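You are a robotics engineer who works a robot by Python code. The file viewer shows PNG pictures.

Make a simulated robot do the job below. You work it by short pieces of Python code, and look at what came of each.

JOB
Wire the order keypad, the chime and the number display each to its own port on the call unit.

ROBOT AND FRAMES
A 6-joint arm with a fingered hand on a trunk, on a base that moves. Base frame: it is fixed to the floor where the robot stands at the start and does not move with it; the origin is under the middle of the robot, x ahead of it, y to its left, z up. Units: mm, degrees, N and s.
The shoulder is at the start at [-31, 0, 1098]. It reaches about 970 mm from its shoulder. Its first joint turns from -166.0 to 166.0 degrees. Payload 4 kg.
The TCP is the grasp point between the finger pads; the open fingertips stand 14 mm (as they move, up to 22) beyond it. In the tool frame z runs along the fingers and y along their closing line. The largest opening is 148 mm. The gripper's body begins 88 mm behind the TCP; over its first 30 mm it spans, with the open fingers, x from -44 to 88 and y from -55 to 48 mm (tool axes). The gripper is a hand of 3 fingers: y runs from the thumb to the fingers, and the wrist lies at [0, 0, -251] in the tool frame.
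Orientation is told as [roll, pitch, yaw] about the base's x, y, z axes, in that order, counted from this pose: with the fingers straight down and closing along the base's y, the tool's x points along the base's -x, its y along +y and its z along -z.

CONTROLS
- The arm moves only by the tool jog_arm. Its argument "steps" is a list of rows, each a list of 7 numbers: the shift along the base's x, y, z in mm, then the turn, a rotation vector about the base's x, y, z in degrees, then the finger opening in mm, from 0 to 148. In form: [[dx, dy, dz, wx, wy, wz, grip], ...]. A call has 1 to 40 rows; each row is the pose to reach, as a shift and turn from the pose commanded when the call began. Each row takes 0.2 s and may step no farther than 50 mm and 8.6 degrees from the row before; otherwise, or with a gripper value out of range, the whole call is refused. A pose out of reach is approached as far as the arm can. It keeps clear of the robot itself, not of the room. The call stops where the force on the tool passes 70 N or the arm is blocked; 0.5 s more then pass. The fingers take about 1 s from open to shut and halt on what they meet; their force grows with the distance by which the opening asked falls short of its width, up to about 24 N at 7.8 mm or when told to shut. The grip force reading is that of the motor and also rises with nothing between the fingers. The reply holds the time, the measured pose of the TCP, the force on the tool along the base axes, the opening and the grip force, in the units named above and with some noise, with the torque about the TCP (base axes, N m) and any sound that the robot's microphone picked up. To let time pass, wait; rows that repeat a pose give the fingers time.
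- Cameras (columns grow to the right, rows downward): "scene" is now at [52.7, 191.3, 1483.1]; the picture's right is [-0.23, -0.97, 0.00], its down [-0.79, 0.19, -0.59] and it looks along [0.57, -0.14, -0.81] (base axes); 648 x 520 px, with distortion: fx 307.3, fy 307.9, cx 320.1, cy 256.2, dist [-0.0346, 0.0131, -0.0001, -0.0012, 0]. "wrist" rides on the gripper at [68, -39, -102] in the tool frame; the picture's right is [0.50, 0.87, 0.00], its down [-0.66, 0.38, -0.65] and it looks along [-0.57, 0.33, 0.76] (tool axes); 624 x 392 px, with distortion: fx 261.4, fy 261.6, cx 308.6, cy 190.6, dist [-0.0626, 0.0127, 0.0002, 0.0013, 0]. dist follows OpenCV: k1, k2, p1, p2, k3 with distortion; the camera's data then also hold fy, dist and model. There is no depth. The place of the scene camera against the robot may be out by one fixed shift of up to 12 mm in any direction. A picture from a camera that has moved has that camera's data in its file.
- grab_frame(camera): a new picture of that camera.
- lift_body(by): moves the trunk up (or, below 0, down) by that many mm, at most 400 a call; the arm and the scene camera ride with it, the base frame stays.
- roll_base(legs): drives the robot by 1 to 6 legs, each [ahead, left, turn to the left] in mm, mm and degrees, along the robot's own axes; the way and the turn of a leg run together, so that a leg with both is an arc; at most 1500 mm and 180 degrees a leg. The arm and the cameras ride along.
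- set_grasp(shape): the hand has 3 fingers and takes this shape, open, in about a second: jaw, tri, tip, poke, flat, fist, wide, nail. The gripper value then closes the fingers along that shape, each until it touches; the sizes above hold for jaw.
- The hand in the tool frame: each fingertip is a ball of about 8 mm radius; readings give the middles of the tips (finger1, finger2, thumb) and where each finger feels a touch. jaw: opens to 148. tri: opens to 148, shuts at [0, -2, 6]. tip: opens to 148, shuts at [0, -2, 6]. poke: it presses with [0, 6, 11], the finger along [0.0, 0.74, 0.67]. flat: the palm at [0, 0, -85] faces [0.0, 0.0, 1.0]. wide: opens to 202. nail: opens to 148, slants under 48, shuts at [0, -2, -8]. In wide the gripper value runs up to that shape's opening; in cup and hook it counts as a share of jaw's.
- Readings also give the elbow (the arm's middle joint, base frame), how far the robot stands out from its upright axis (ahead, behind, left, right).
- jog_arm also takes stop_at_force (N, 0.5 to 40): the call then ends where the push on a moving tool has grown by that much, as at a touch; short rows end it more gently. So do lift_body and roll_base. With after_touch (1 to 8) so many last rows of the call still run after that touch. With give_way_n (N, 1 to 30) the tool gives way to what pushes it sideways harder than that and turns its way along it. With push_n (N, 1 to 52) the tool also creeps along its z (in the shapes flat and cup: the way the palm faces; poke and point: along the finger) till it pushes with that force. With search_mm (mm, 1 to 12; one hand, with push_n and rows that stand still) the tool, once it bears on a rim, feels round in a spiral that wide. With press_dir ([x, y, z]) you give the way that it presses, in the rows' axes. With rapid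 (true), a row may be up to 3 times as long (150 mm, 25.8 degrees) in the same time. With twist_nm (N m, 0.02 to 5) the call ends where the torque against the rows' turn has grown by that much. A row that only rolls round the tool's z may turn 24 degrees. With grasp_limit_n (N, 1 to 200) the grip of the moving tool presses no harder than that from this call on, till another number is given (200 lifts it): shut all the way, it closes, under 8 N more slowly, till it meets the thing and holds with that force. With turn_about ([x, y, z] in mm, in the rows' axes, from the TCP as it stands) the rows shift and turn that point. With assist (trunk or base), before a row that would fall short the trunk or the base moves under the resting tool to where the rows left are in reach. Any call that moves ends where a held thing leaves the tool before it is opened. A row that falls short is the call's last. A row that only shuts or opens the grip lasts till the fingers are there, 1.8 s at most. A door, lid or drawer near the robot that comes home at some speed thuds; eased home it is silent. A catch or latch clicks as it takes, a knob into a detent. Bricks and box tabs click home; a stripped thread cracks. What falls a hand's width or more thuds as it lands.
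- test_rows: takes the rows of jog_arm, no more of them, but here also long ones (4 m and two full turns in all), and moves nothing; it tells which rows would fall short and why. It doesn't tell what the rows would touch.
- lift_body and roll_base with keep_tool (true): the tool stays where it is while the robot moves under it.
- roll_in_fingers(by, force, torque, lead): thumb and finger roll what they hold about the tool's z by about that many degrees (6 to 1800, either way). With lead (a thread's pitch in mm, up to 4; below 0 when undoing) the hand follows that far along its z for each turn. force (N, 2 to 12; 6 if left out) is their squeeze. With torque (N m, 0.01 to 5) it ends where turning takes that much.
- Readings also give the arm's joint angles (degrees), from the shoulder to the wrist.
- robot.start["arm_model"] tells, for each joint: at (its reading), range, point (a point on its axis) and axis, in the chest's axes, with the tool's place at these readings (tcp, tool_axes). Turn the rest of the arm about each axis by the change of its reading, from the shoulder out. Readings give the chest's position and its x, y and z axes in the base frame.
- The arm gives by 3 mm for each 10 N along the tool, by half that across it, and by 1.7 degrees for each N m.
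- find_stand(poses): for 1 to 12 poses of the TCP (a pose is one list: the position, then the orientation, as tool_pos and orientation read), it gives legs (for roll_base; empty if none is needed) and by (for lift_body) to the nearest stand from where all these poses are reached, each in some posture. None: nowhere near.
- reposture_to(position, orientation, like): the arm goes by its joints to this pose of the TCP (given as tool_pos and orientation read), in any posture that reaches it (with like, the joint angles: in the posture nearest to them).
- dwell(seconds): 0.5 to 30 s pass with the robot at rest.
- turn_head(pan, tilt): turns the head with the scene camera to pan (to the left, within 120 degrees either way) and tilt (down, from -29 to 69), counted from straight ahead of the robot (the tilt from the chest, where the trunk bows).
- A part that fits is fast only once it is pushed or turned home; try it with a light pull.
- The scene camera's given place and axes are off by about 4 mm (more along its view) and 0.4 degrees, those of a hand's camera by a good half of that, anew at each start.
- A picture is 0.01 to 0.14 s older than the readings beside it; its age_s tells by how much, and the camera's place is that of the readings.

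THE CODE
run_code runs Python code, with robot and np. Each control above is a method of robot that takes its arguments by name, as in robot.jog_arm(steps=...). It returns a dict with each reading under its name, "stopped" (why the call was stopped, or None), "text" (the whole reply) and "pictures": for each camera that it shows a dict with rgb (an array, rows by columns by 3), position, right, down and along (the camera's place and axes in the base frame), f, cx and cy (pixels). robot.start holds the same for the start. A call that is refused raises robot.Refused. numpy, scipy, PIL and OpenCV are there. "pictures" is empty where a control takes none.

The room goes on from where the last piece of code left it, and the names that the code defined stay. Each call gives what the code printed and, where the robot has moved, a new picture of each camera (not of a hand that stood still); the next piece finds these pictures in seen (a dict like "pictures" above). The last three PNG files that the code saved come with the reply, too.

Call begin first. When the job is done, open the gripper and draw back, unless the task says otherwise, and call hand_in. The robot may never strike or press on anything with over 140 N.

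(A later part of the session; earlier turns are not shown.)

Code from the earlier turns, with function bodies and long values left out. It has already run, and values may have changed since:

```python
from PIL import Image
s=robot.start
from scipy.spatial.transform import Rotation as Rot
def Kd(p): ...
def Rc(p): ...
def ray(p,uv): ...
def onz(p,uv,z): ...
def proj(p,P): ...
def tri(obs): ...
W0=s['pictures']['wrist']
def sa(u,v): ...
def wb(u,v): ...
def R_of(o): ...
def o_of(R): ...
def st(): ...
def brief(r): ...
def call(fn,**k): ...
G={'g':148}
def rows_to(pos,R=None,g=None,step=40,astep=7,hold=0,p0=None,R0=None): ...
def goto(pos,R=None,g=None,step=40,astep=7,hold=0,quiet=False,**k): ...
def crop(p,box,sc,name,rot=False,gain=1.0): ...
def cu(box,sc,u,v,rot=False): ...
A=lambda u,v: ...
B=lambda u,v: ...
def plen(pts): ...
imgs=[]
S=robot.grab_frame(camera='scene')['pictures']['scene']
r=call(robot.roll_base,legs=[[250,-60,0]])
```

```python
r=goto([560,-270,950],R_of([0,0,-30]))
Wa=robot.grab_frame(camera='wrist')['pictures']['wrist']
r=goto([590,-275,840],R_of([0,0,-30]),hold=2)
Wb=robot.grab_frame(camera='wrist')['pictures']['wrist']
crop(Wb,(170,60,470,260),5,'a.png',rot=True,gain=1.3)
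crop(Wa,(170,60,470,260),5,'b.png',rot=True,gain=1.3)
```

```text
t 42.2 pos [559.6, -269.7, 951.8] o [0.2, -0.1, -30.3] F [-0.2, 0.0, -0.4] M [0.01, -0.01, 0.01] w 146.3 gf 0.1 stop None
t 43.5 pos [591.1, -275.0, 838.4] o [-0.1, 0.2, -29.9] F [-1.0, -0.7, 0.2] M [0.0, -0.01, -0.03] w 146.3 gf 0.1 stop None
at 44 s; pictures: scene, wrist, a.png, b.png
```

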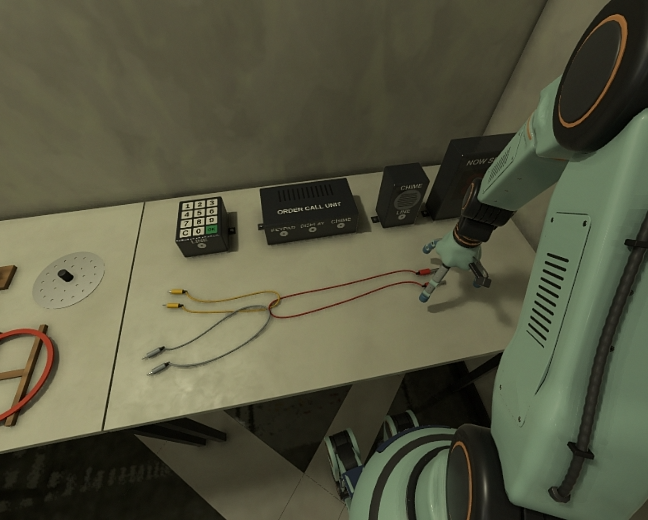

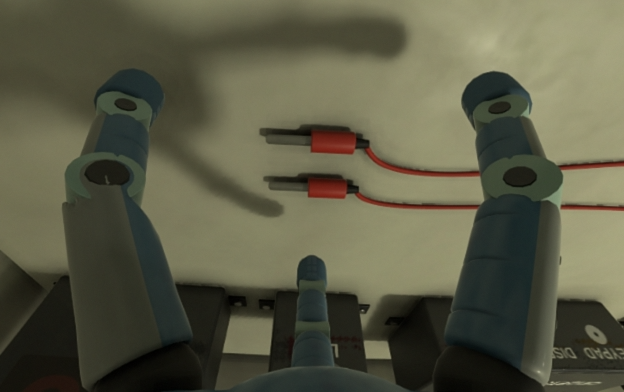

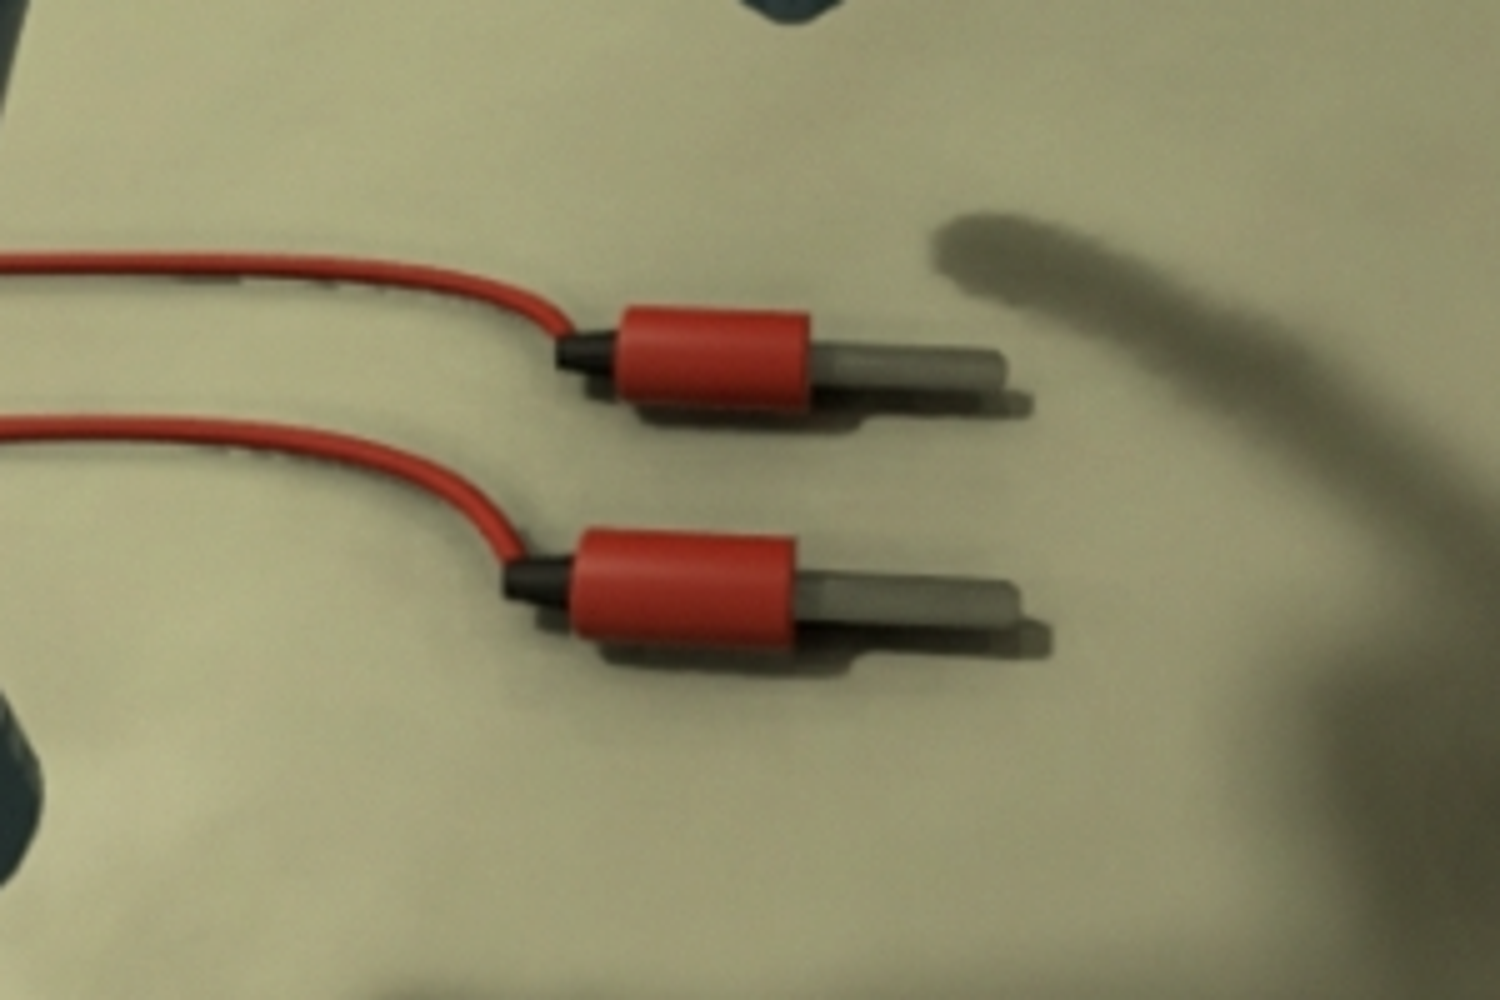

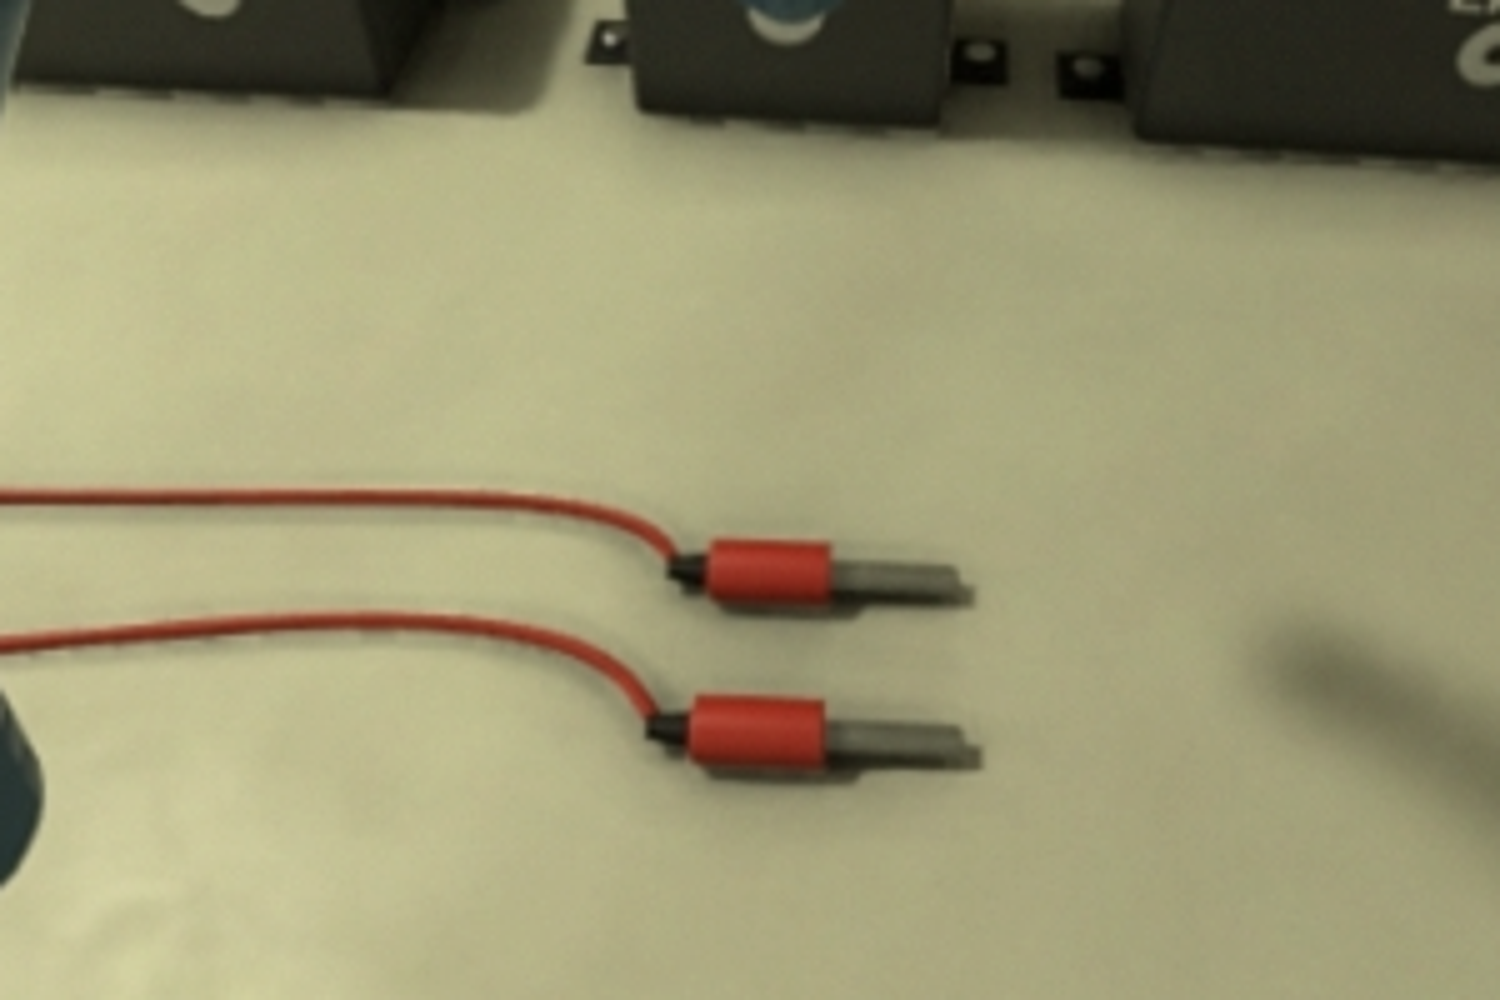

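```python
C=lambda u,v:cu((170,60,470,260),5,u,v,True)
pts={}
for n,b,a in [('r1 tip',(1006,372),(960,580)),('r1 front',(810,363),(831,574)),('r1 back',(620,355),(709,571)),('r1 boot',(558,354),(669,569)),('r2 tip',(1020,605),(963,741)),('r2 front',(796,595),(825,735)),('r2 back',(578,584),(692,730)),('r2 boot',(505,581),(648,728))]:
    X,e=tri([(Wb,C(*b)),(Wa,C(*a))]); pts[n]=X; print(n,X,e)
for n,a,b in [('r2 dia',(690,532),(686,644)),('r2 pin',(900,574),(898,625)),('r1 dia',(715,309),(712,406))]:
    P=pts[n[:2]+' front']; o,v1=ray(Wb,C(*a)); o,v2=ray(Wb,C(*b)); print(n,np.linalg.norm(v1-v2)*np.linalg.norm(P-o))
print(Wb['position'],Wa['position'])
```

```text
r1 tip [ 631.5 -304.4  797.2] [array([-0.6, -0.1]), array([0.4, 0.1])]
r1 front [ 633.2 -275.9  797.1] [array([ 0.2, -0. ]), array([-0.1,  0. ])]
r1 back [ 634.1 -248.5  797.6] [array([ 0.5, -0.2]), array([-0.3,  0.1])]
r1 boot [ 635.8 -239.2  795.7] [array([ 0.4, -0.2]), array([-0.3,  0.2])]
r2 tip [ 590.1 -301.2  804.2] [array([-0.6, -0.3]), array([0.4, 0.2])]
r2 front [ 591.5 -274.1  804.3] [array([ 0.5, -0.1]), array([-0.3,  0.1])]
r2 back [ 595.7 -246.8  798.6] [array([ 0.9, -0.7]), array([-0.5,  0.5])]
r2 boot [ 596.8 -237.4  797.3] [array([ 0.7, -0.8]), array([-0.4,  0.5])]
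r2 dia 13.023758406677448
r2 pin 5.932651566083966
r1 dia 13.818376425884104
[ 513.5 -275.6  940.5] [ 478.6 -269.8 1053.8]
at 44 s; pictures: none, as the robot has not moved
```

```python
def grab(c='wrist'): 
    r=robot.grab_frame(camera=c); p=r['pictures'][c]; p['tool']=(np.array(r['tool_pos']),np.array(r['orientation'])); return p
V={}
goto([590,-200,850],R_of([0,0,-60]),hold=2); V['r_a']=grab()
goto([590,-340,850],R_of([0,0,5]),hold=2); V['r_b']=grab()
goto([530,-270,830],R_of([0,0,-30]),g=30,hold=2)
r=goto([530,-270,755],step=5,stop_at_force=3)
print(r['text'])
goto([530,-270,840],hold=1)
crop(V['r_a'],(170,60,470,260),5,'a.png',rot=True,gain=1.3)
crop(V['r_b'],(170,60,470,260),5,'b.png',rot=True,gain=1.3)
```

```text
t 45.1 pos [589.4, -196.7, 851.3] o [-0.2, -0.3, -59.5] F [0.1, -0.3, 0.7] M [-0.01, 0.01, -0.04] w 146.3 gf 0.0 stop None
Traceback (most recent call last):
  File "code13", line 5, in <module>
    goto([590,-200,850],R_of([0,0,-60]),hold=2); V['r_a']=grab()
                                                          ~~~~^^
  File "code13", line 3, in grab
    r=robot.grab_frame(camera=c); p=r['pictures'][c]; p['tool']=(np.array(r['tool_pos']),np.array(r['orientation'])); return p
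                                                                          ~^^^^^^^^^^^^
KeyError: 'tool_pos'
at 45 s; pictures: scene, wrist
```

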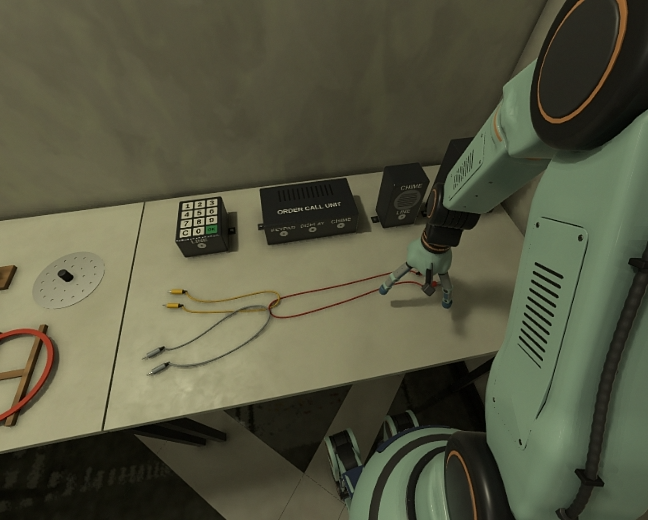

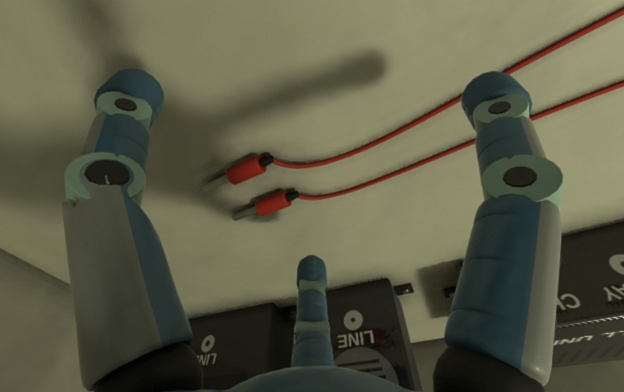

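```python
def grab(c='wrist'): 
    r=robot.grab_frame(camera=c); p=r['pictures'][c]; p['tool']=(np.array(st()['tool_pos']),np.array(st()['orientation'])); return p
V={}
V['r_a']=grab()
goto([590,-340,850],R_of([0,0,5]),hold=2); V['r_b']=grab()
goto([530,-270,830],R_of([0,0,-30]),g=30,hold=2)
r=goto([530,-270,755],step=5,stop_at_force=3)
print(r['text'])
goto([530,-270,840],hold=1)
crop(V['r_a'],(170,60,470,260),5,'a.png',rot=True,gain=1.3)
crop(V['r_b'],(170,60,470,260),5,'b.png',rot=True,gain=1.3)
```

```text
t 47.5 pos [589.3, -343.0, 847.9] o [0.2, 0.2, 4.9] F [1.0, -0.5, 1.0] M [-0.01, 0.01, -0.02] w 146.3 gf 0.1 stop None
t 49.4 pos [530.2, -269.9, 828.8] o [-0.1, -0.4, -30.3] F [0.5, -0.7, 0.6] M [0.0, 0.01, 0.0] w 43.6 gf 0.4 stop None
t 51.8 pos [530.3, -269.9, 796.8] o [-0.1, -0.4, -30.3] F [-0.6, -1.1, 0.7] M [-0.01, 0.01, 0.01] w 30.0 gf 0.0 stop stopped in row 9: the force on the tool changed by as much as was asked; the commanded pose now lies on the row's line, as far along as the tool got
time_s: 51.8
tool_pos: [530.3, -269.9, 796.8]
orientation: [-0.1, -0.4, -30.3]
wrist_force: [-0.6, -1.1, 0.7]
moment: [-0.01, 0.01, 0.01]
gripper_width: 30.0
gripper_force: 0.0
shape: jaw
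fingertips: [[20.2, 11.2, 6.0], [-19.9, 10.5, 5.8], [-0.3, -23.0, 6.1]]
touch: [-, [-17.2, 14.9, 15.5], -]
joint angles: [33.0, 30.0, 0.0, 128.7, 19.5, 14.4, -111.4]
elbow: [445.4, -178.9, 1368.9]
joints allow a turn about the tool's z of: [280.0, -60.0]
trunk travel left (down, up): [-250.0, 67.0]
robot x, y, heading: [244.8, -61.4, -0.2]
stands out: [349.0, 293.0, 349.0, 270.0]
chest position: [185.1, -59.0, 1103.1]
chest axes: [[0.988, -0.0026, -0.1541], [0.0026, 1.0, 0.0], [0.1541, -0.0004, 0.988]]
head pan, tilt: [-15.1, 54.9]
stopped in row 9: the force on the tool changed by as much as was asked; the commanded pose now lies on the row's line, as far along as the tool got
t 52.5 pos [527.1, -271.2, 838.1] o [-0.1, -0.4, -30.3] F [-0.3, -0.5, 0.3] M [-0.02, 0.02, -0.01] w 30.0 gf 0.1 stop None
at 53 s; pictures: scene, wrist, a.png, b.png
```

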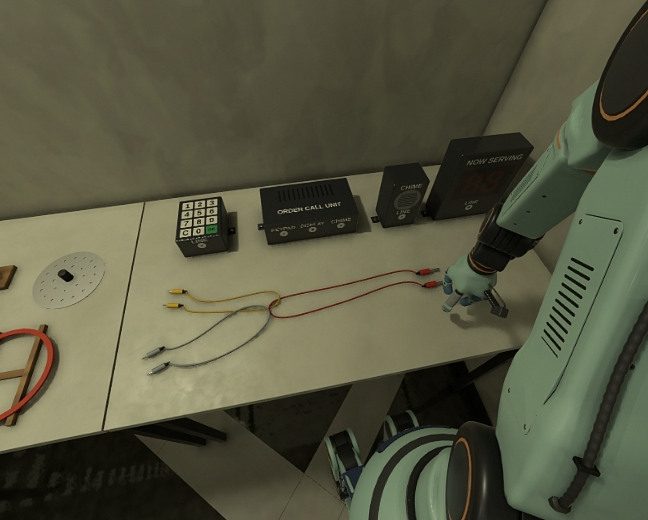

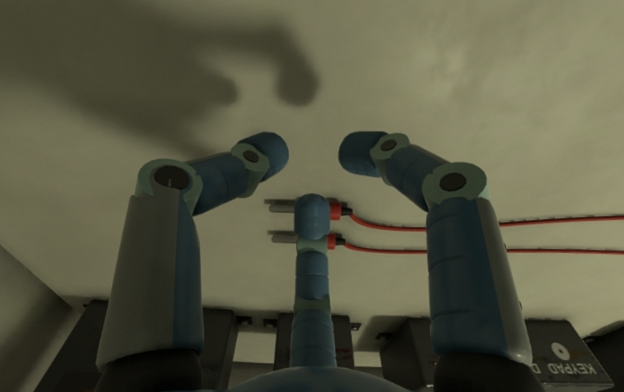

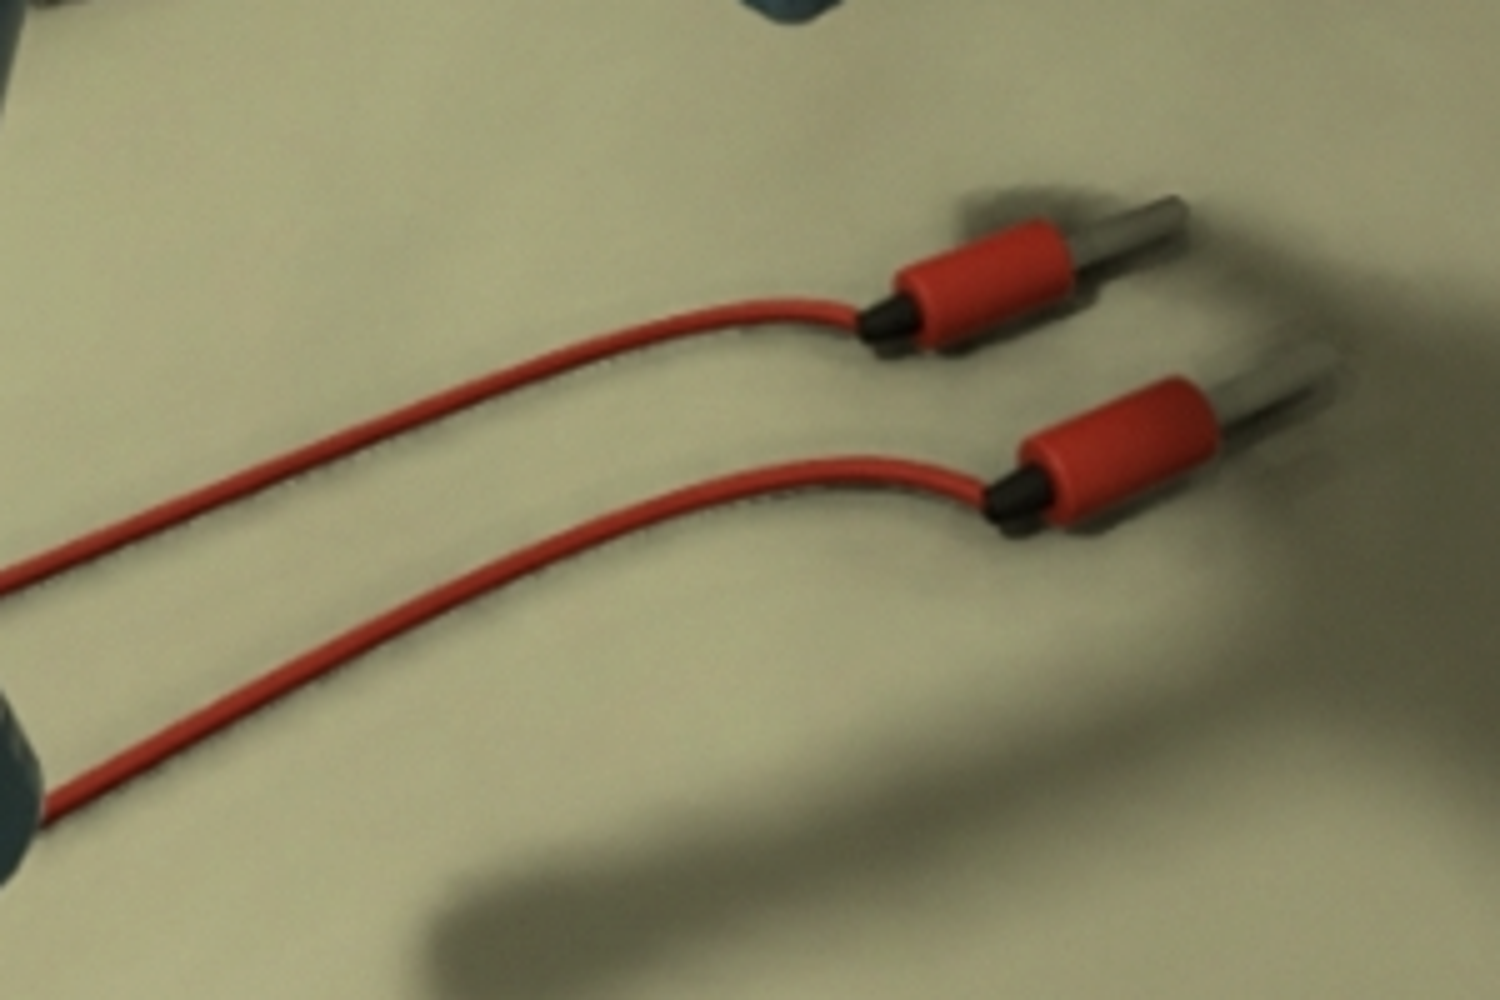

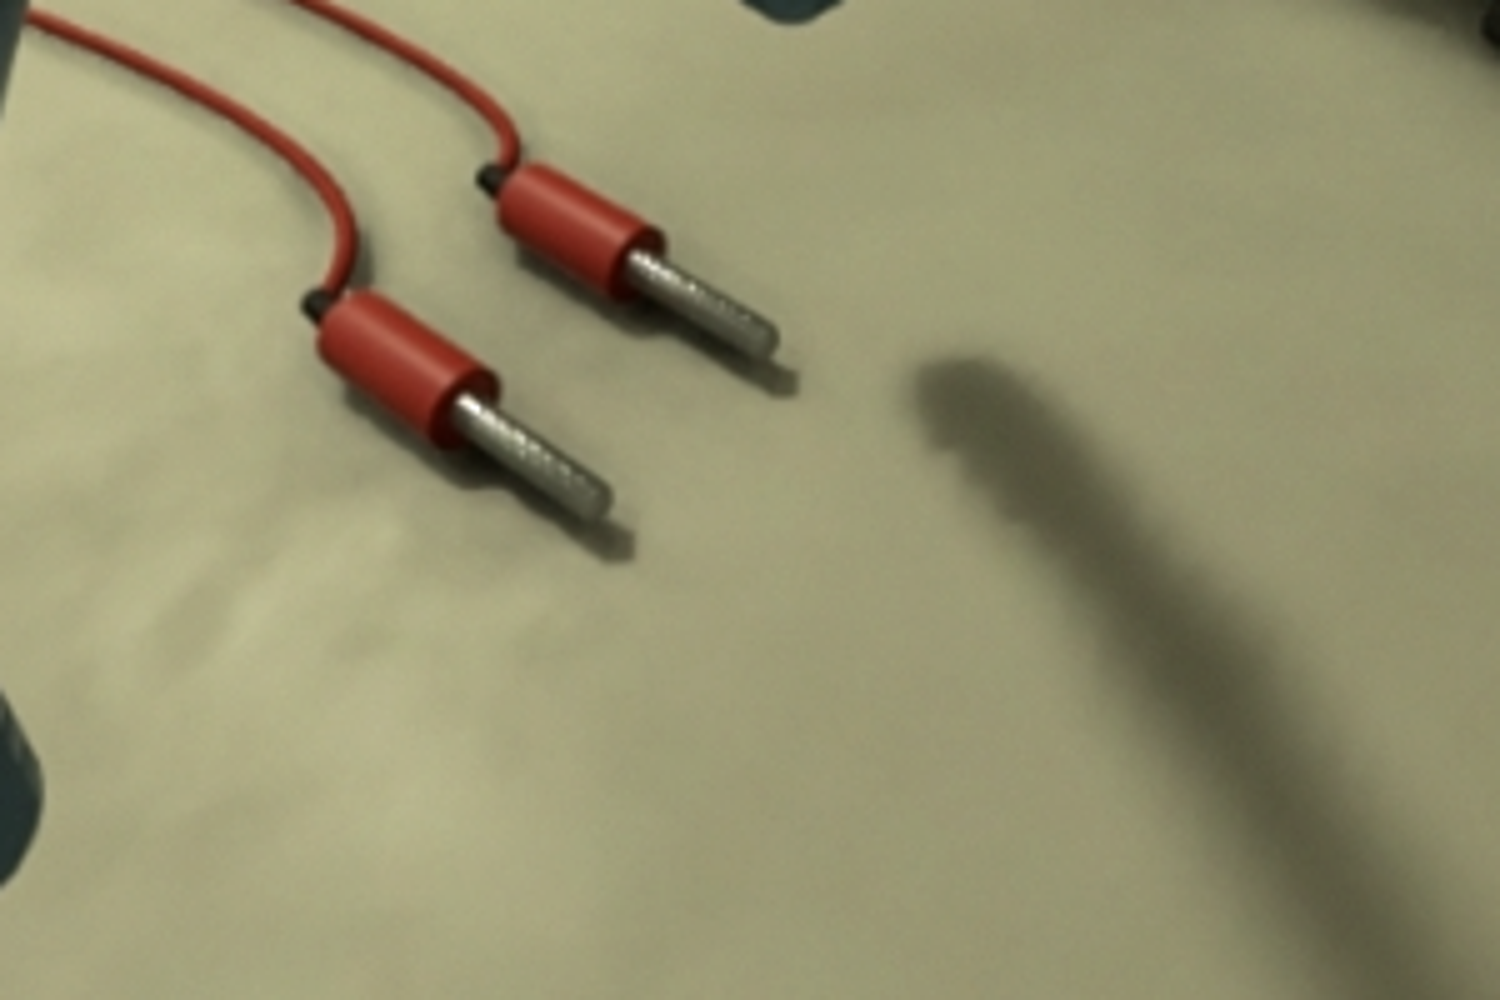

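```python
ZT=781.3
obs={'r1 tip':[(Wb,(1006,372)),(Wa,(960,580)),(V['r_a'],(1183,213)),(V['r_b'],(766,342))],
'r1 front':[(Wb,(810,363)),(Wa,(831,574)),(V['r_b'],(637,263))],
'r1 back':[(Wb,(620,355)),(Wa,(709,571)),(V['r_a'],(918,310))],
'r1 boot':[(Wb,(558,354)),(Wa,(669,569)),(V['r_a'],(866,329)),(V['r_b'],(487,177))],
'r2 tip':[(Wb,(1020,605)),(Wa,(963,741)),(V['r_b'],(597,503))],
'r2 front':[(Wb,(796,595)),(Wa,(825,735)),(V['r_b'],(464,409))],
'r2 back':[(Wb,(578,584)),(Wa,(692,730)),(V['r_a'],(1046,482))],
'r2 boot':[(Wb,(505,581)),(Wa,(648,728)),(V['r_a'],(994,506)),(V['r_b'],(313,303))]}
for n,o in obs.items():
    X,e=tri([(p,C(*uv)) for p,uv in o]); pts[n]=X; print(n,X,e)
for n,a,b in [('r2 dia',(690,532),(686,644)),('r2 pin',(900,574),(898,625)),('r1 dia',(715,309),(712,406))]:
    P=pts[n[:2]+' front']; o,v1=ray(Wb,C(*a)); o,v2=ray(Wb,C(*b)); print(n,np.linalg.norm(v1-v2)*np.linalg.norm(P-o))
for p in V.values():
    t,o=p['tool'];R=R_of(o); print(R.T@(p['position']-t), (R.T@Rc(p)).T.round(3).tolist())
```

```text
r1 tip [ 635.6 -305.1  791.4] [array([-0.1, -0.8]), array([0.5, 0.6]), array([-0.6, -0.2]), array([-0.5,  0.3])]
r1 front [ 637.4 -276.1  791.1] [array([ 0. , -0.9]), array([-0.1,  0.4]), array([0.1, 0.3])]
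r1 back [ 636.5 -248.1  794.8] [array([ 0.4, -0.2]), array([-0.1,  0.7]), array([-0.4, -0.7])]
r1 boot [ 638.9 -239.1  791.8] [array([-0.7, -0.5]), array([-0.6,  0.7]), array([ 0.2, -1.5]), array([0.5, 1.1])]
r2 tip [ 596.  -303.1  792.1] [array([-0.2, -1.5]), array([0. , 0.7]), array([-0. ,  0.4])]
r2 front [ 598.  -274.2  791.2] [array([ 0.2, -1.5]), array([-0.2,  0.6]), array([-0.1,  0.5])]
r2 back [ 598.5 -246.1  794.1] [array([ 0.5, -0.4]), array([-0.2,  1.2]), array([-0.6, -1.1])]
r2 boot [ 599.6 -237.1  792.2] [array([-0.8, -0.9]), array([-0.7,  0.9]), array([ 0.2, -1.8]), array([0.4, 1.4])]
r2 dia 14.229028968179868
r2 pin 6.481682810443205
r1 dia 14.356530190931888
[  65.5  -40.1 -101.7] [[0.497, 0.868, -0.002], [-0.658, 0.376, -0.652], [-0.565, 0.326, 0.758]]
[  67.   -40.4 -102.1] [[0.5, 0.866, -0.0], [-0.655, 0.378, -0.654], [-0.567, 0.327, 0.756]]
at 53 s; pictures: none, as the robot has not moved
```

```python
goto([620,100,880],R_of([0,0,-30]),g=148)
goto([640,120,840],R_of([0,0,-30]),g=148,hold=3)
for i in range(3):
    r=call(robot.dwell,seconds=0.5); brief(r); p=grab(); t,o=p['tool'];R=R_of(o); print(R.T@(p['position']-t))
V['x']=p
crop(p,(170,60,470,260),5,'a.png',rot=True,gain=1.3)
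```

```text
t 55.0 pos [619.8, 99.0, 880.0] o [-0.2, 0.1, -29.9] F [-0.4, -0.4, 0.0] M [-0.03, -0.01, -0.02] w 147.8 gf 0.1 stop None
t 56.0 pos [642.2, 122.0, 841.6] o [0.0, 0.3, -29.9] F [-0.1, 0.5, 0.4] M [0.01, 0.01, 0.0] w 147.8 gf 0.1 stop None
t 56.5 pos [642.1, 121.9, 841.6] o [0.0, 0.3, -29.9] F [0.3, 0.7, 0.1] M [-0.03, 0.02, 0.04] w 147.8 gf 0.1 stop None
[  67.2  -39.9 -101.9]
t 57.0 pos [642.1, 121.9, 841.7] o [0.0, 0.3, -29.9] F [-0.4, 0.8, -0.8] M [-0.02, 0.02, 0.02] w 147.8 gf 0.0 stop None
[  67.2  -39.9 -101.8]
t 57.5 pos [642.1, 121.9, 841.7] o [0.0, 0.3, -29.9] F [-0.3, -0.5, 0.7] M [-0.04, 0.0, 0.0] w 147.8 gf 0.1 stop None
[  67.2  -39.9 -101.8]
at 58 s; pictures: scene, wrist, a.png
```

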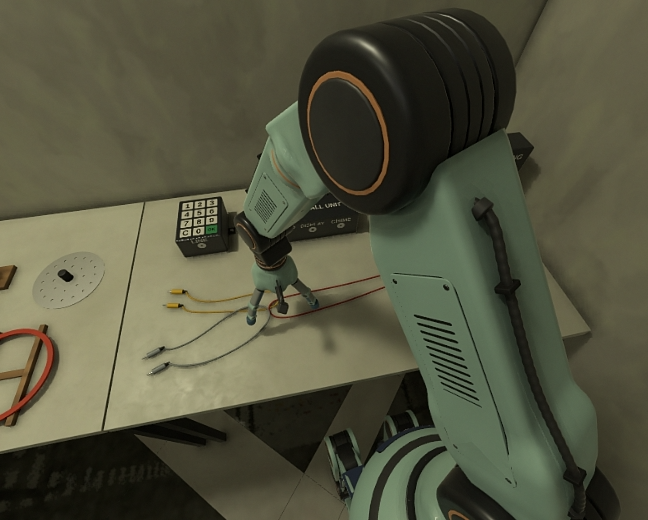

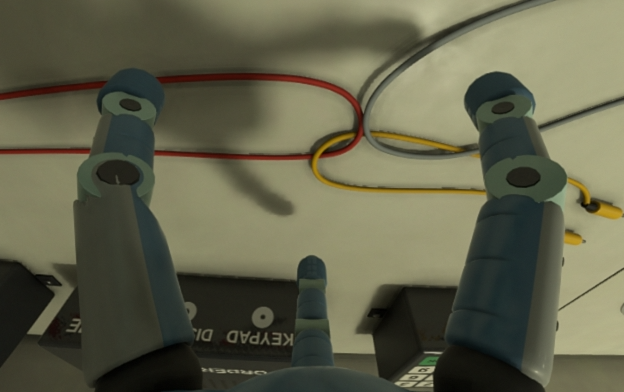

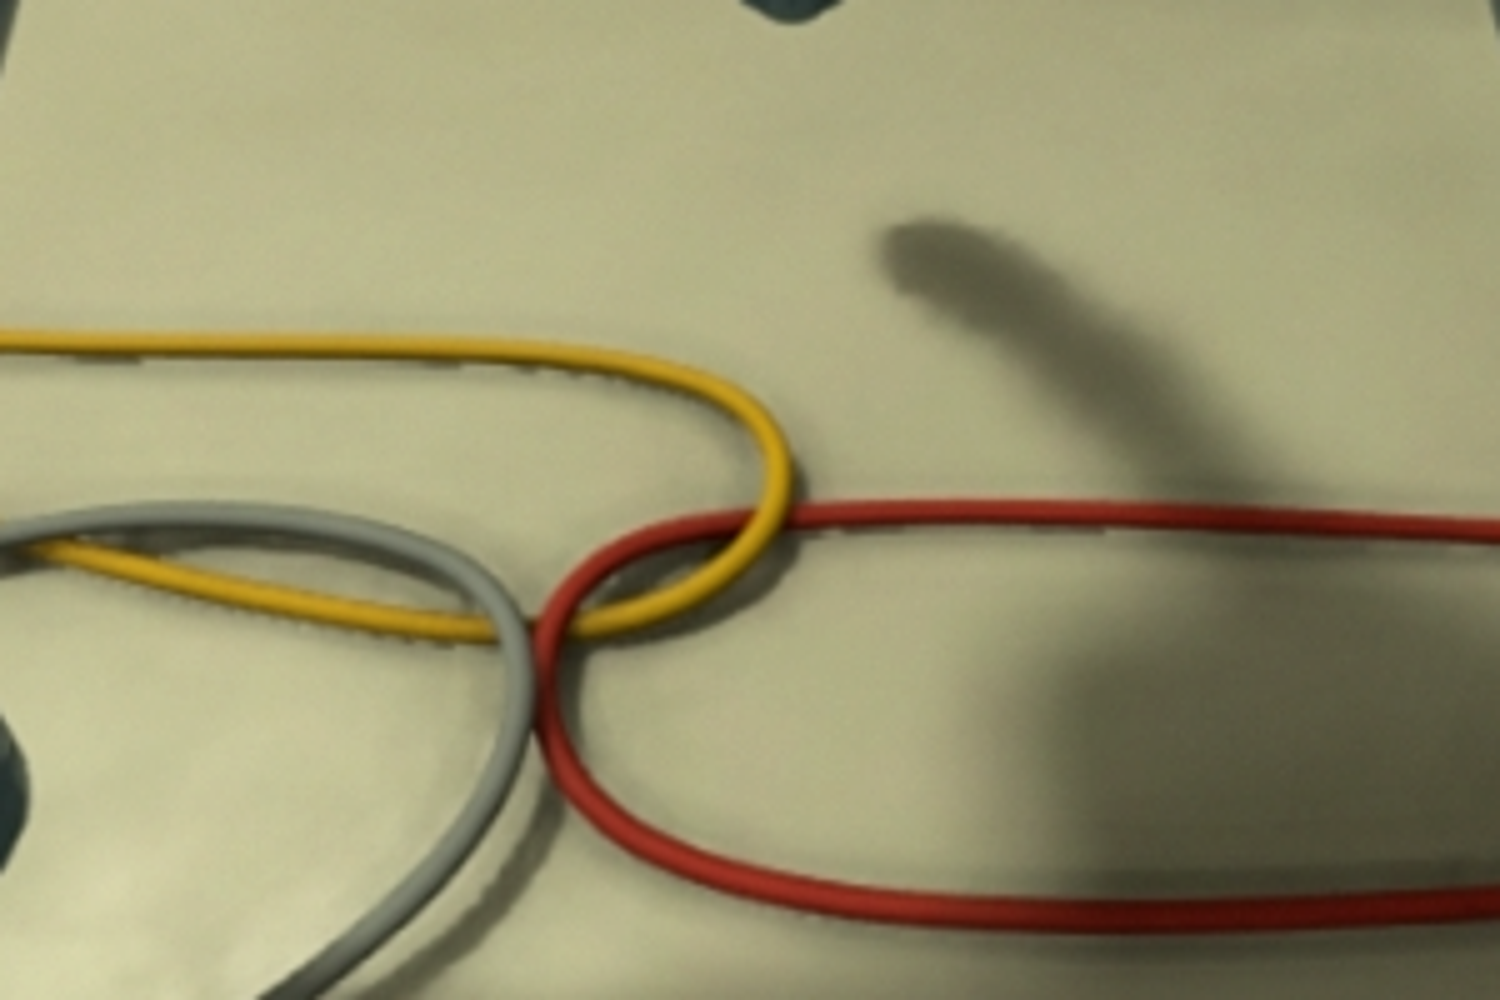

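```python
CT={'position':np.array([68,-39,-102.]),'right':np.array([0.5,0.866,0]),'down':np.array([-0.655,0.378,-0.654]),'along':np.array([-0.566,0.327,0.757]),'f':261.4,'fy':261.6,'cx':308.6,'cy':190.6,'dist':W0['dist']}
def onplane(p,uv,n,d):
    o,v=ray(p,uv); return o+v*(d-o@n)/(v@n)
e1=np.array([.866,.5,0]); n1=np.array([.5,-.866,0])
for off in (8,11):
  for nm,uv in [('knuckle g16',(432,186)),('dist g16',(368,153)),('knuckle g30',(452,181)),('dist g30',(389,146)),('knuckle 148',(520,177)),('dist148',(500,108))]:
    X=onplane(CT,uv,n1,off); print(off,nm,'rho %.1f z %.1f'%(X@e1,X[2]))
print(proj(CT,[[13,7.5,6],[0,-15.2,6],[-13,7.5,6]]))
Image.fromarray(imgs[0][100:392,90:540]).resize((1800,1168),Image.BICUBIC).save('a.png')
```

```text
8 knuckle g16 rho 46.5 z -44.1
8 dist g16 rho 31.8 z -15.1
8 knuckle g30 rho 51.8 z -45.1
8 dist g30 rho 40.0 z -16.6
8 knuckle 148 rho 65.8 z -52.1
8 dist148 rho 76.5 z -22.6
11 knuckle g16 rho 46.1 z -47.0
11 dist g16 rho 32.2 z -19.5
11 knuckle g30 rho 51.2 z -47.9
11 dist g30 rho 40.0 z -20.9
11 knuckle 148 rho 64.5 z -54.6
11 dist148 rho 74.6 z -26.6
[[334.6 155.9]
 [281.3 155.7]
 [308.2 190.6]]
at 58 s; pictures: a.png
```

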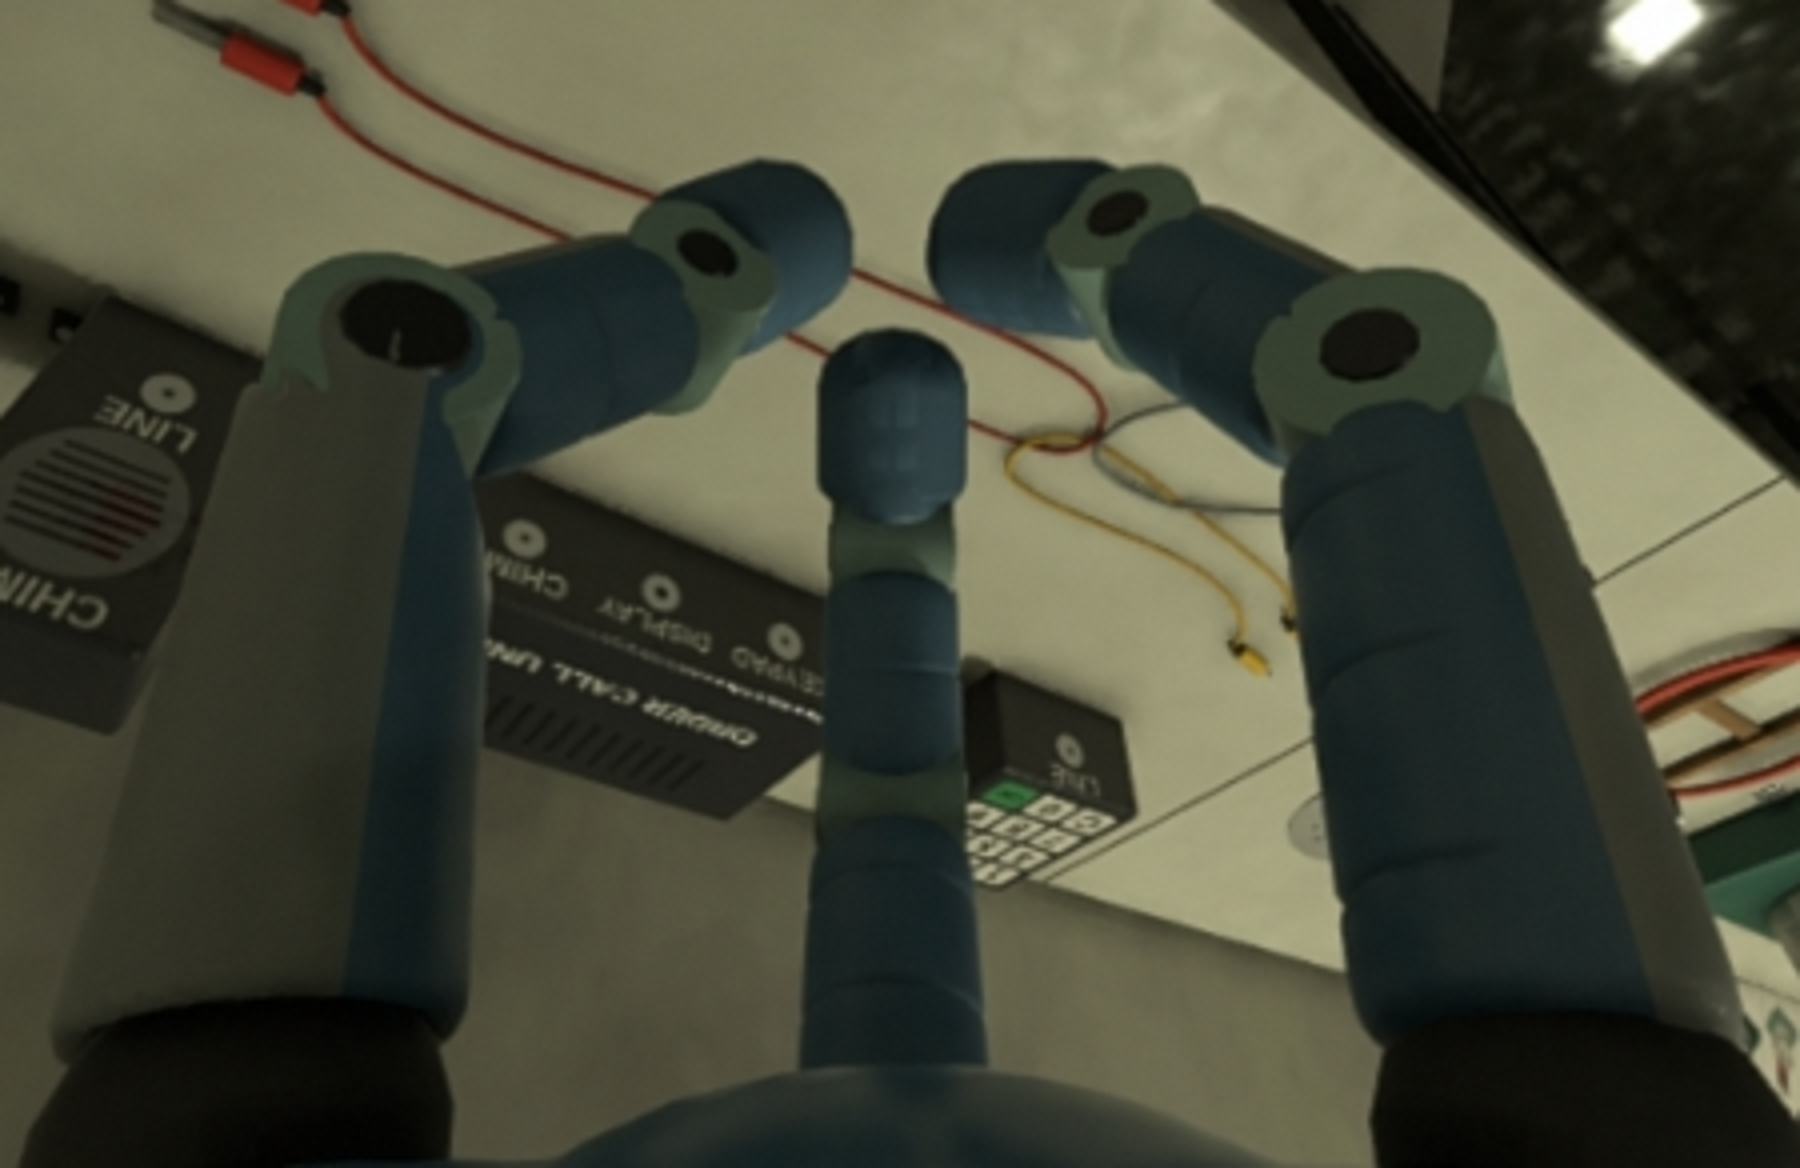

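```python
from scipy.optimize import least_squares
AM=s['arm_model']
def fk(q,r=None):
    r=r or st()
    R=np.eye(3);t=np.zeros(3)
    pts_=[]
    for i in range(7):
        ax=np.array(AM['axis'][i]);pt=np.array(AM['point'][i])
        pts_.append(R@pt+t)
        if np.linalg.norm(ax)<.5: continue
        Ri=Rot.from_rotvec(ax/np.linalg.norm(ax)*np.radians(q[i]-AM['at'][i])).as_matrix()
        t=R@(pt-Ri@pt)+t; R=R@Ri
    Cx=np.array(r['chest axes']).T; c=np.array(r['chest position'])
    return Cx@(R@np.array(AM['tcp'])+t)+c, Cx@R@np.array(AM['tool_axes']).T, [Cx@p+c for p in pts_]
print(fk(st()['joint angles'])[:2], st()['tool_pos'], R_of(st()['orientation']))
def ik(pos,R,q0,r=None):
    idx=[0,1,3,4,5,6]
    def f(x):
        q=np.zeros(7);q[idx]=x;p,Rr,_=fk(q,r)
        return np.r_[p-pos,Rot.from_matrix(Rr@R.T).as_rotvec(degrees=True)*4]
    sol=least_squares(f,np.array(q0,float)[idx]); q=np.zeros(7);q[idx]=sol.x
    return q,round(float(np.linalg.norm(sol.fun)),1)
E_TOP=np.array([np.sqrt(3)/2,.5,0]); E_SIDE=np.array([-.5,np.sqrt(3)/2,0]); EZ=np.array([0,0,1.])
def Rh(phi,th):
    ph,t=np.radians([phi,th]); f=np.array([np.cos(ph),np.sin(ph),0])
    z=f*np.sin(t)-EZ*np.cos(t); e=f*np.cos(t)+EZ*np.sin(t); sd=np.cross(z,e)
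    return np.array([e,sd,z]).T@np.array([E_TOP,E_SIDE,EZ])
q=[0,20,0,120,0,-50,60]
for n,pos,phi in [('U_D',[790,0,835],-4.6),('DISP',[760,-485,835],-4.6),('CH',[775,-262,835],-4.6),('KP',[820,310,835],-4.6),('mid',[650,-262,900],-45),('r1',[637,-255,797],-93),('r2',[598,-255,797],-93),('mid',[700,300,900],45),('y1',[760,380,797],85),('g2',[570,425,797],110)]:
    qq,e=ik(np.array(pos),Rh(phi,60),q); print(n,qq,e,o_of(Rh(phi,60)),fk(qq)[2][5])
```

```text
(array([642.2, 122.5, 841.3]), array([[-0.9,  0.5, -0. ],
       [ 0.5,  0.9,  0. ],
       [ 0. , -0. , -1. ]])) [642.1, 121.9, 841.7] [[-0.9  0.5 -0. ]
 [ 0.5  0.9  0. ]
 [ 0.   0.  -1. ]]
U_D [-11.6  42.4   0.  126.6  17.3 -58.4  57.3] 0.0 [  40.9   48.6 -135.5] [573.6  17.4 960.3]
DISP [ 49.6  53.8   0.   95.1 -60.6 -49.7  89.6] 0.0 [  40.9   48.6 -135.5] [ 543.6 -467.6  960.3]
CH [ 27.1  43.9   0.  122.4 -25.9 -56.4  67.1] 0.0 [  40.9   48.6 -135.5] [ 558.6 -244.6  960.3]
KP [-43.8  55.1   0.   89.5  66.5 -49.   26. ] 0.0 [  40.9   48.6 -135.5] [603.6 327.4 960.3]
mid [  9.5  28.9   0.  144.2  34.1 -60.6  62.5] 0.0 [  40.9   48.6 -175.9] [ 496.4 -108.5 1025.3]
r1 [ -2.8  50.4   0.  111.5 100.6 -61.7  49.6] 0.0 [ 40.9  48.6 136.1] [648.3 -38.2 922.3]
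r2 [ -3.   49.1   0.  118.8  97.6 -60.9  56.3] 0.0 [ 40.9  48.6 136.1] [609.3 -38.2 922.3]
mid [-31.4  33.9   0.  125.7 -13.6 -46.5  58.3] 0.0 [ 40.9  48.6 -85.9] [ 546.5  146.4 1025.3]
y1 [-22.3  60.4   0.   80.7 -85.4 -48.1  95.5] 0.0 [ 40.9  48.6 -45.9] [741.1 163.7 922.3]
g2 [-31.9  56.2   0.   95.2 -93.1 -53.7  84.8] 0.0 [ 40.9  48.6 -20.9] [644.3 221.  922.3]
at 58 s; pictures: none, as the robot has not moved
```

```python
goto([600,60,1000],R_of([0,0,-30]),g=40)
q0=np.array(st()['joint angles'])
q1,e=ik(np.array([720,40,1000]),Rh(-4.6,60),[0,20,0,120,0,-50,60]); print(q0,q1,e)
for a in np.linspace(0,1,6): print(fk(q0+a*(q1-q0))[0])
r=call(robot.reposture_to,position=[720,40,1000],orientation=list(o_of(Rh(-4.6,60))),like=list(q1))
print(r['text'])
```

```text
t 59.0 pos [600.5, 60.9, 997.3] o [0.3, 0.0, -29.9] F [0.2, 0.3, -0.2] M [0.01, 0.0, 0.0] w 74.7 gf 0.1 stop None
[-18.6   5.    0.  119.3  -3.5  47.  -39.5] [-22.6  11.3   0.  141.1  36.4 -45.1  43.6] 0.0
[601.4  61.9 996.5]
[632.1 101.7 975.2]
[664.4 120.9 967.5]
[693.8 115.7 970. ]
[714.3  86.9 980.8]
[ 720.   40. 1000.]
time_s: 61.4
tool_pos: [719.4, 40.0, 1000.3]
orientation: [40.8, 48.5, -135.3]
wrist_force: [0.5, -0.2, -0.1]
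moment: [0.01, 0.02, 0.02]
gripper_width: 40.4
gripper_force: 0.0
shape: jaw
fingertips: [[24.0, 14.1, 6.6], [-24.1, 14.0, 6.3], [-0.3, -27.7, 6.2]]
joint angles: [-22.7, 11.2, 0.0, 141.0, 36.2, -44.8, 43.5]
elbow: [369.4, -19.7, 1437.7]
trunk travel left (down, up): [-250.0, 67.0]
robot x, y, heading: [244.8, -61.4, -0.2]
stands out: [503.0, 293.0, 349.0, 260.0]
chest position: [185.2, -59.0, 1103.2]
chest axes: [[0.988, -0.0026, -0.1542], [0.0026, 1.0, 0.0], [0.1542, -0.0004, 0.988]]
head pan, tilt: [-15.1, 55.0]
at 61 s; pictures: scene, wrist
```

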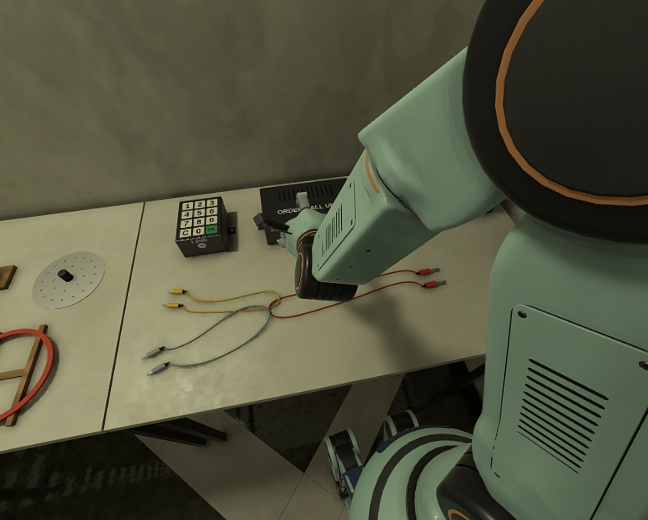

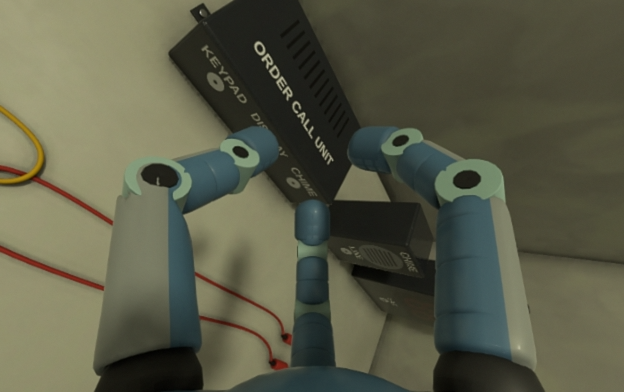

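```python
def go(pos,R=None,g=None,step=40,astep=7,fix=1,quiet=False,**k):
    r=goto(pos,R,g,step,astep,hold=1,quiet=True,**k)
    for i in range(fix):
        if r['stopped']: break
        Rn=R_of(r['orientation'])
        ea=0 if R is None else np.linalg.norm(Rot.from_matrix(R@Rn.T).as_rotvec(degrees=True))
        if np.linalg.norm(np.array(pos)-r['tool_pos'])<0.5 and ea<0.3: break
        r=goto(pos,R,None,step,astep,hold=1,quiet=True)
    if not quiet: brief(r)
    return r
SV=[]
for pos,phi,th in [([760,40,880],-4.6,60),([770,70,860],20,60),([770,290,870],25,60),([790,310,860],-4.6,60),([780,340,900],-15,55),([750,130,880],-15,60),([765,-30,860],-4.6,60),([760,-100,860],15,60)]:
    r=go(pos,Rh(phi,th),g=90,fix=0)
    if r['stopped']: break
    call(robot.dwell,seconds=0.5)
    SV.append(grab())
ims=[p['rgb'] for p in SV]
Image.fromarray(np.vstack([np.hstack(ims[i:i+2]) for i in range(0,8,2)])).save('a.png')
```

```text
t 62.8 pos [762.6, 41.2, 877.7] o [41.0, 48.6, -135.7] F [-0.3, 0.0, -0.1] M [0.0, 0.01, 0.01] w 89.9 gf 0.0 stop None
t 64.5 pos [766.9, 69.5, 860.9] o [41.2, 48.5, -110.5] F [0.2, -0.4, -0.9] M [0.0, 0.06, 0.02] w 89.9 gf 0.0 stop None
t 66.8 pos [769.0, 288.7, 872.5] o [40.6, 48.8, -106.1] F [-0.3, 0.3, 1.1] M [0.02, 0.05, -0.01] w 89.9 gf 0.0 stop None
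t 68.8 pos [790.0, 311.1, 857.5] o [41.2, 48.5, -135.5] F [0.4, 0.8, 0.6] M [0.0, 0.03, 0.04] w 89.9 gf 0.1 stop None
t 70.2 pos [781.2, 339.8, 900.9] o [34.9, 45.1, -150.1] F [0.3, -0.6, 0.2] M [0.0, -0.01, -0.02] w 89.9 gf 0.0 stop None
t 72.3 pos [751.0, 129.2, 880.2] o [40.7, 48.7, -146.1] F [0.3, -0.4, 0.4] M [0.0, -0.01, -0.05] w 89.9 gf 0.1 stop None
t 74.4 pos [764.7, -29.5, 860.4] o [41.0, 48.3, -135.7] F [-0.9, 0.4, 0.7] M [0.02, 0.02, 0.01] w 89.9 gf 0.1 stop None
t 76.1 pos [758.9, -100.3, 859.2] o [41.1, 48.9, -115.3] F [-0.6, -1.0, -0.9] M [-0.02, 0.0, -0.02] w 89.9 gf 0.1 stop None
at 77 s; pictures: scene, wrist, a.png
```

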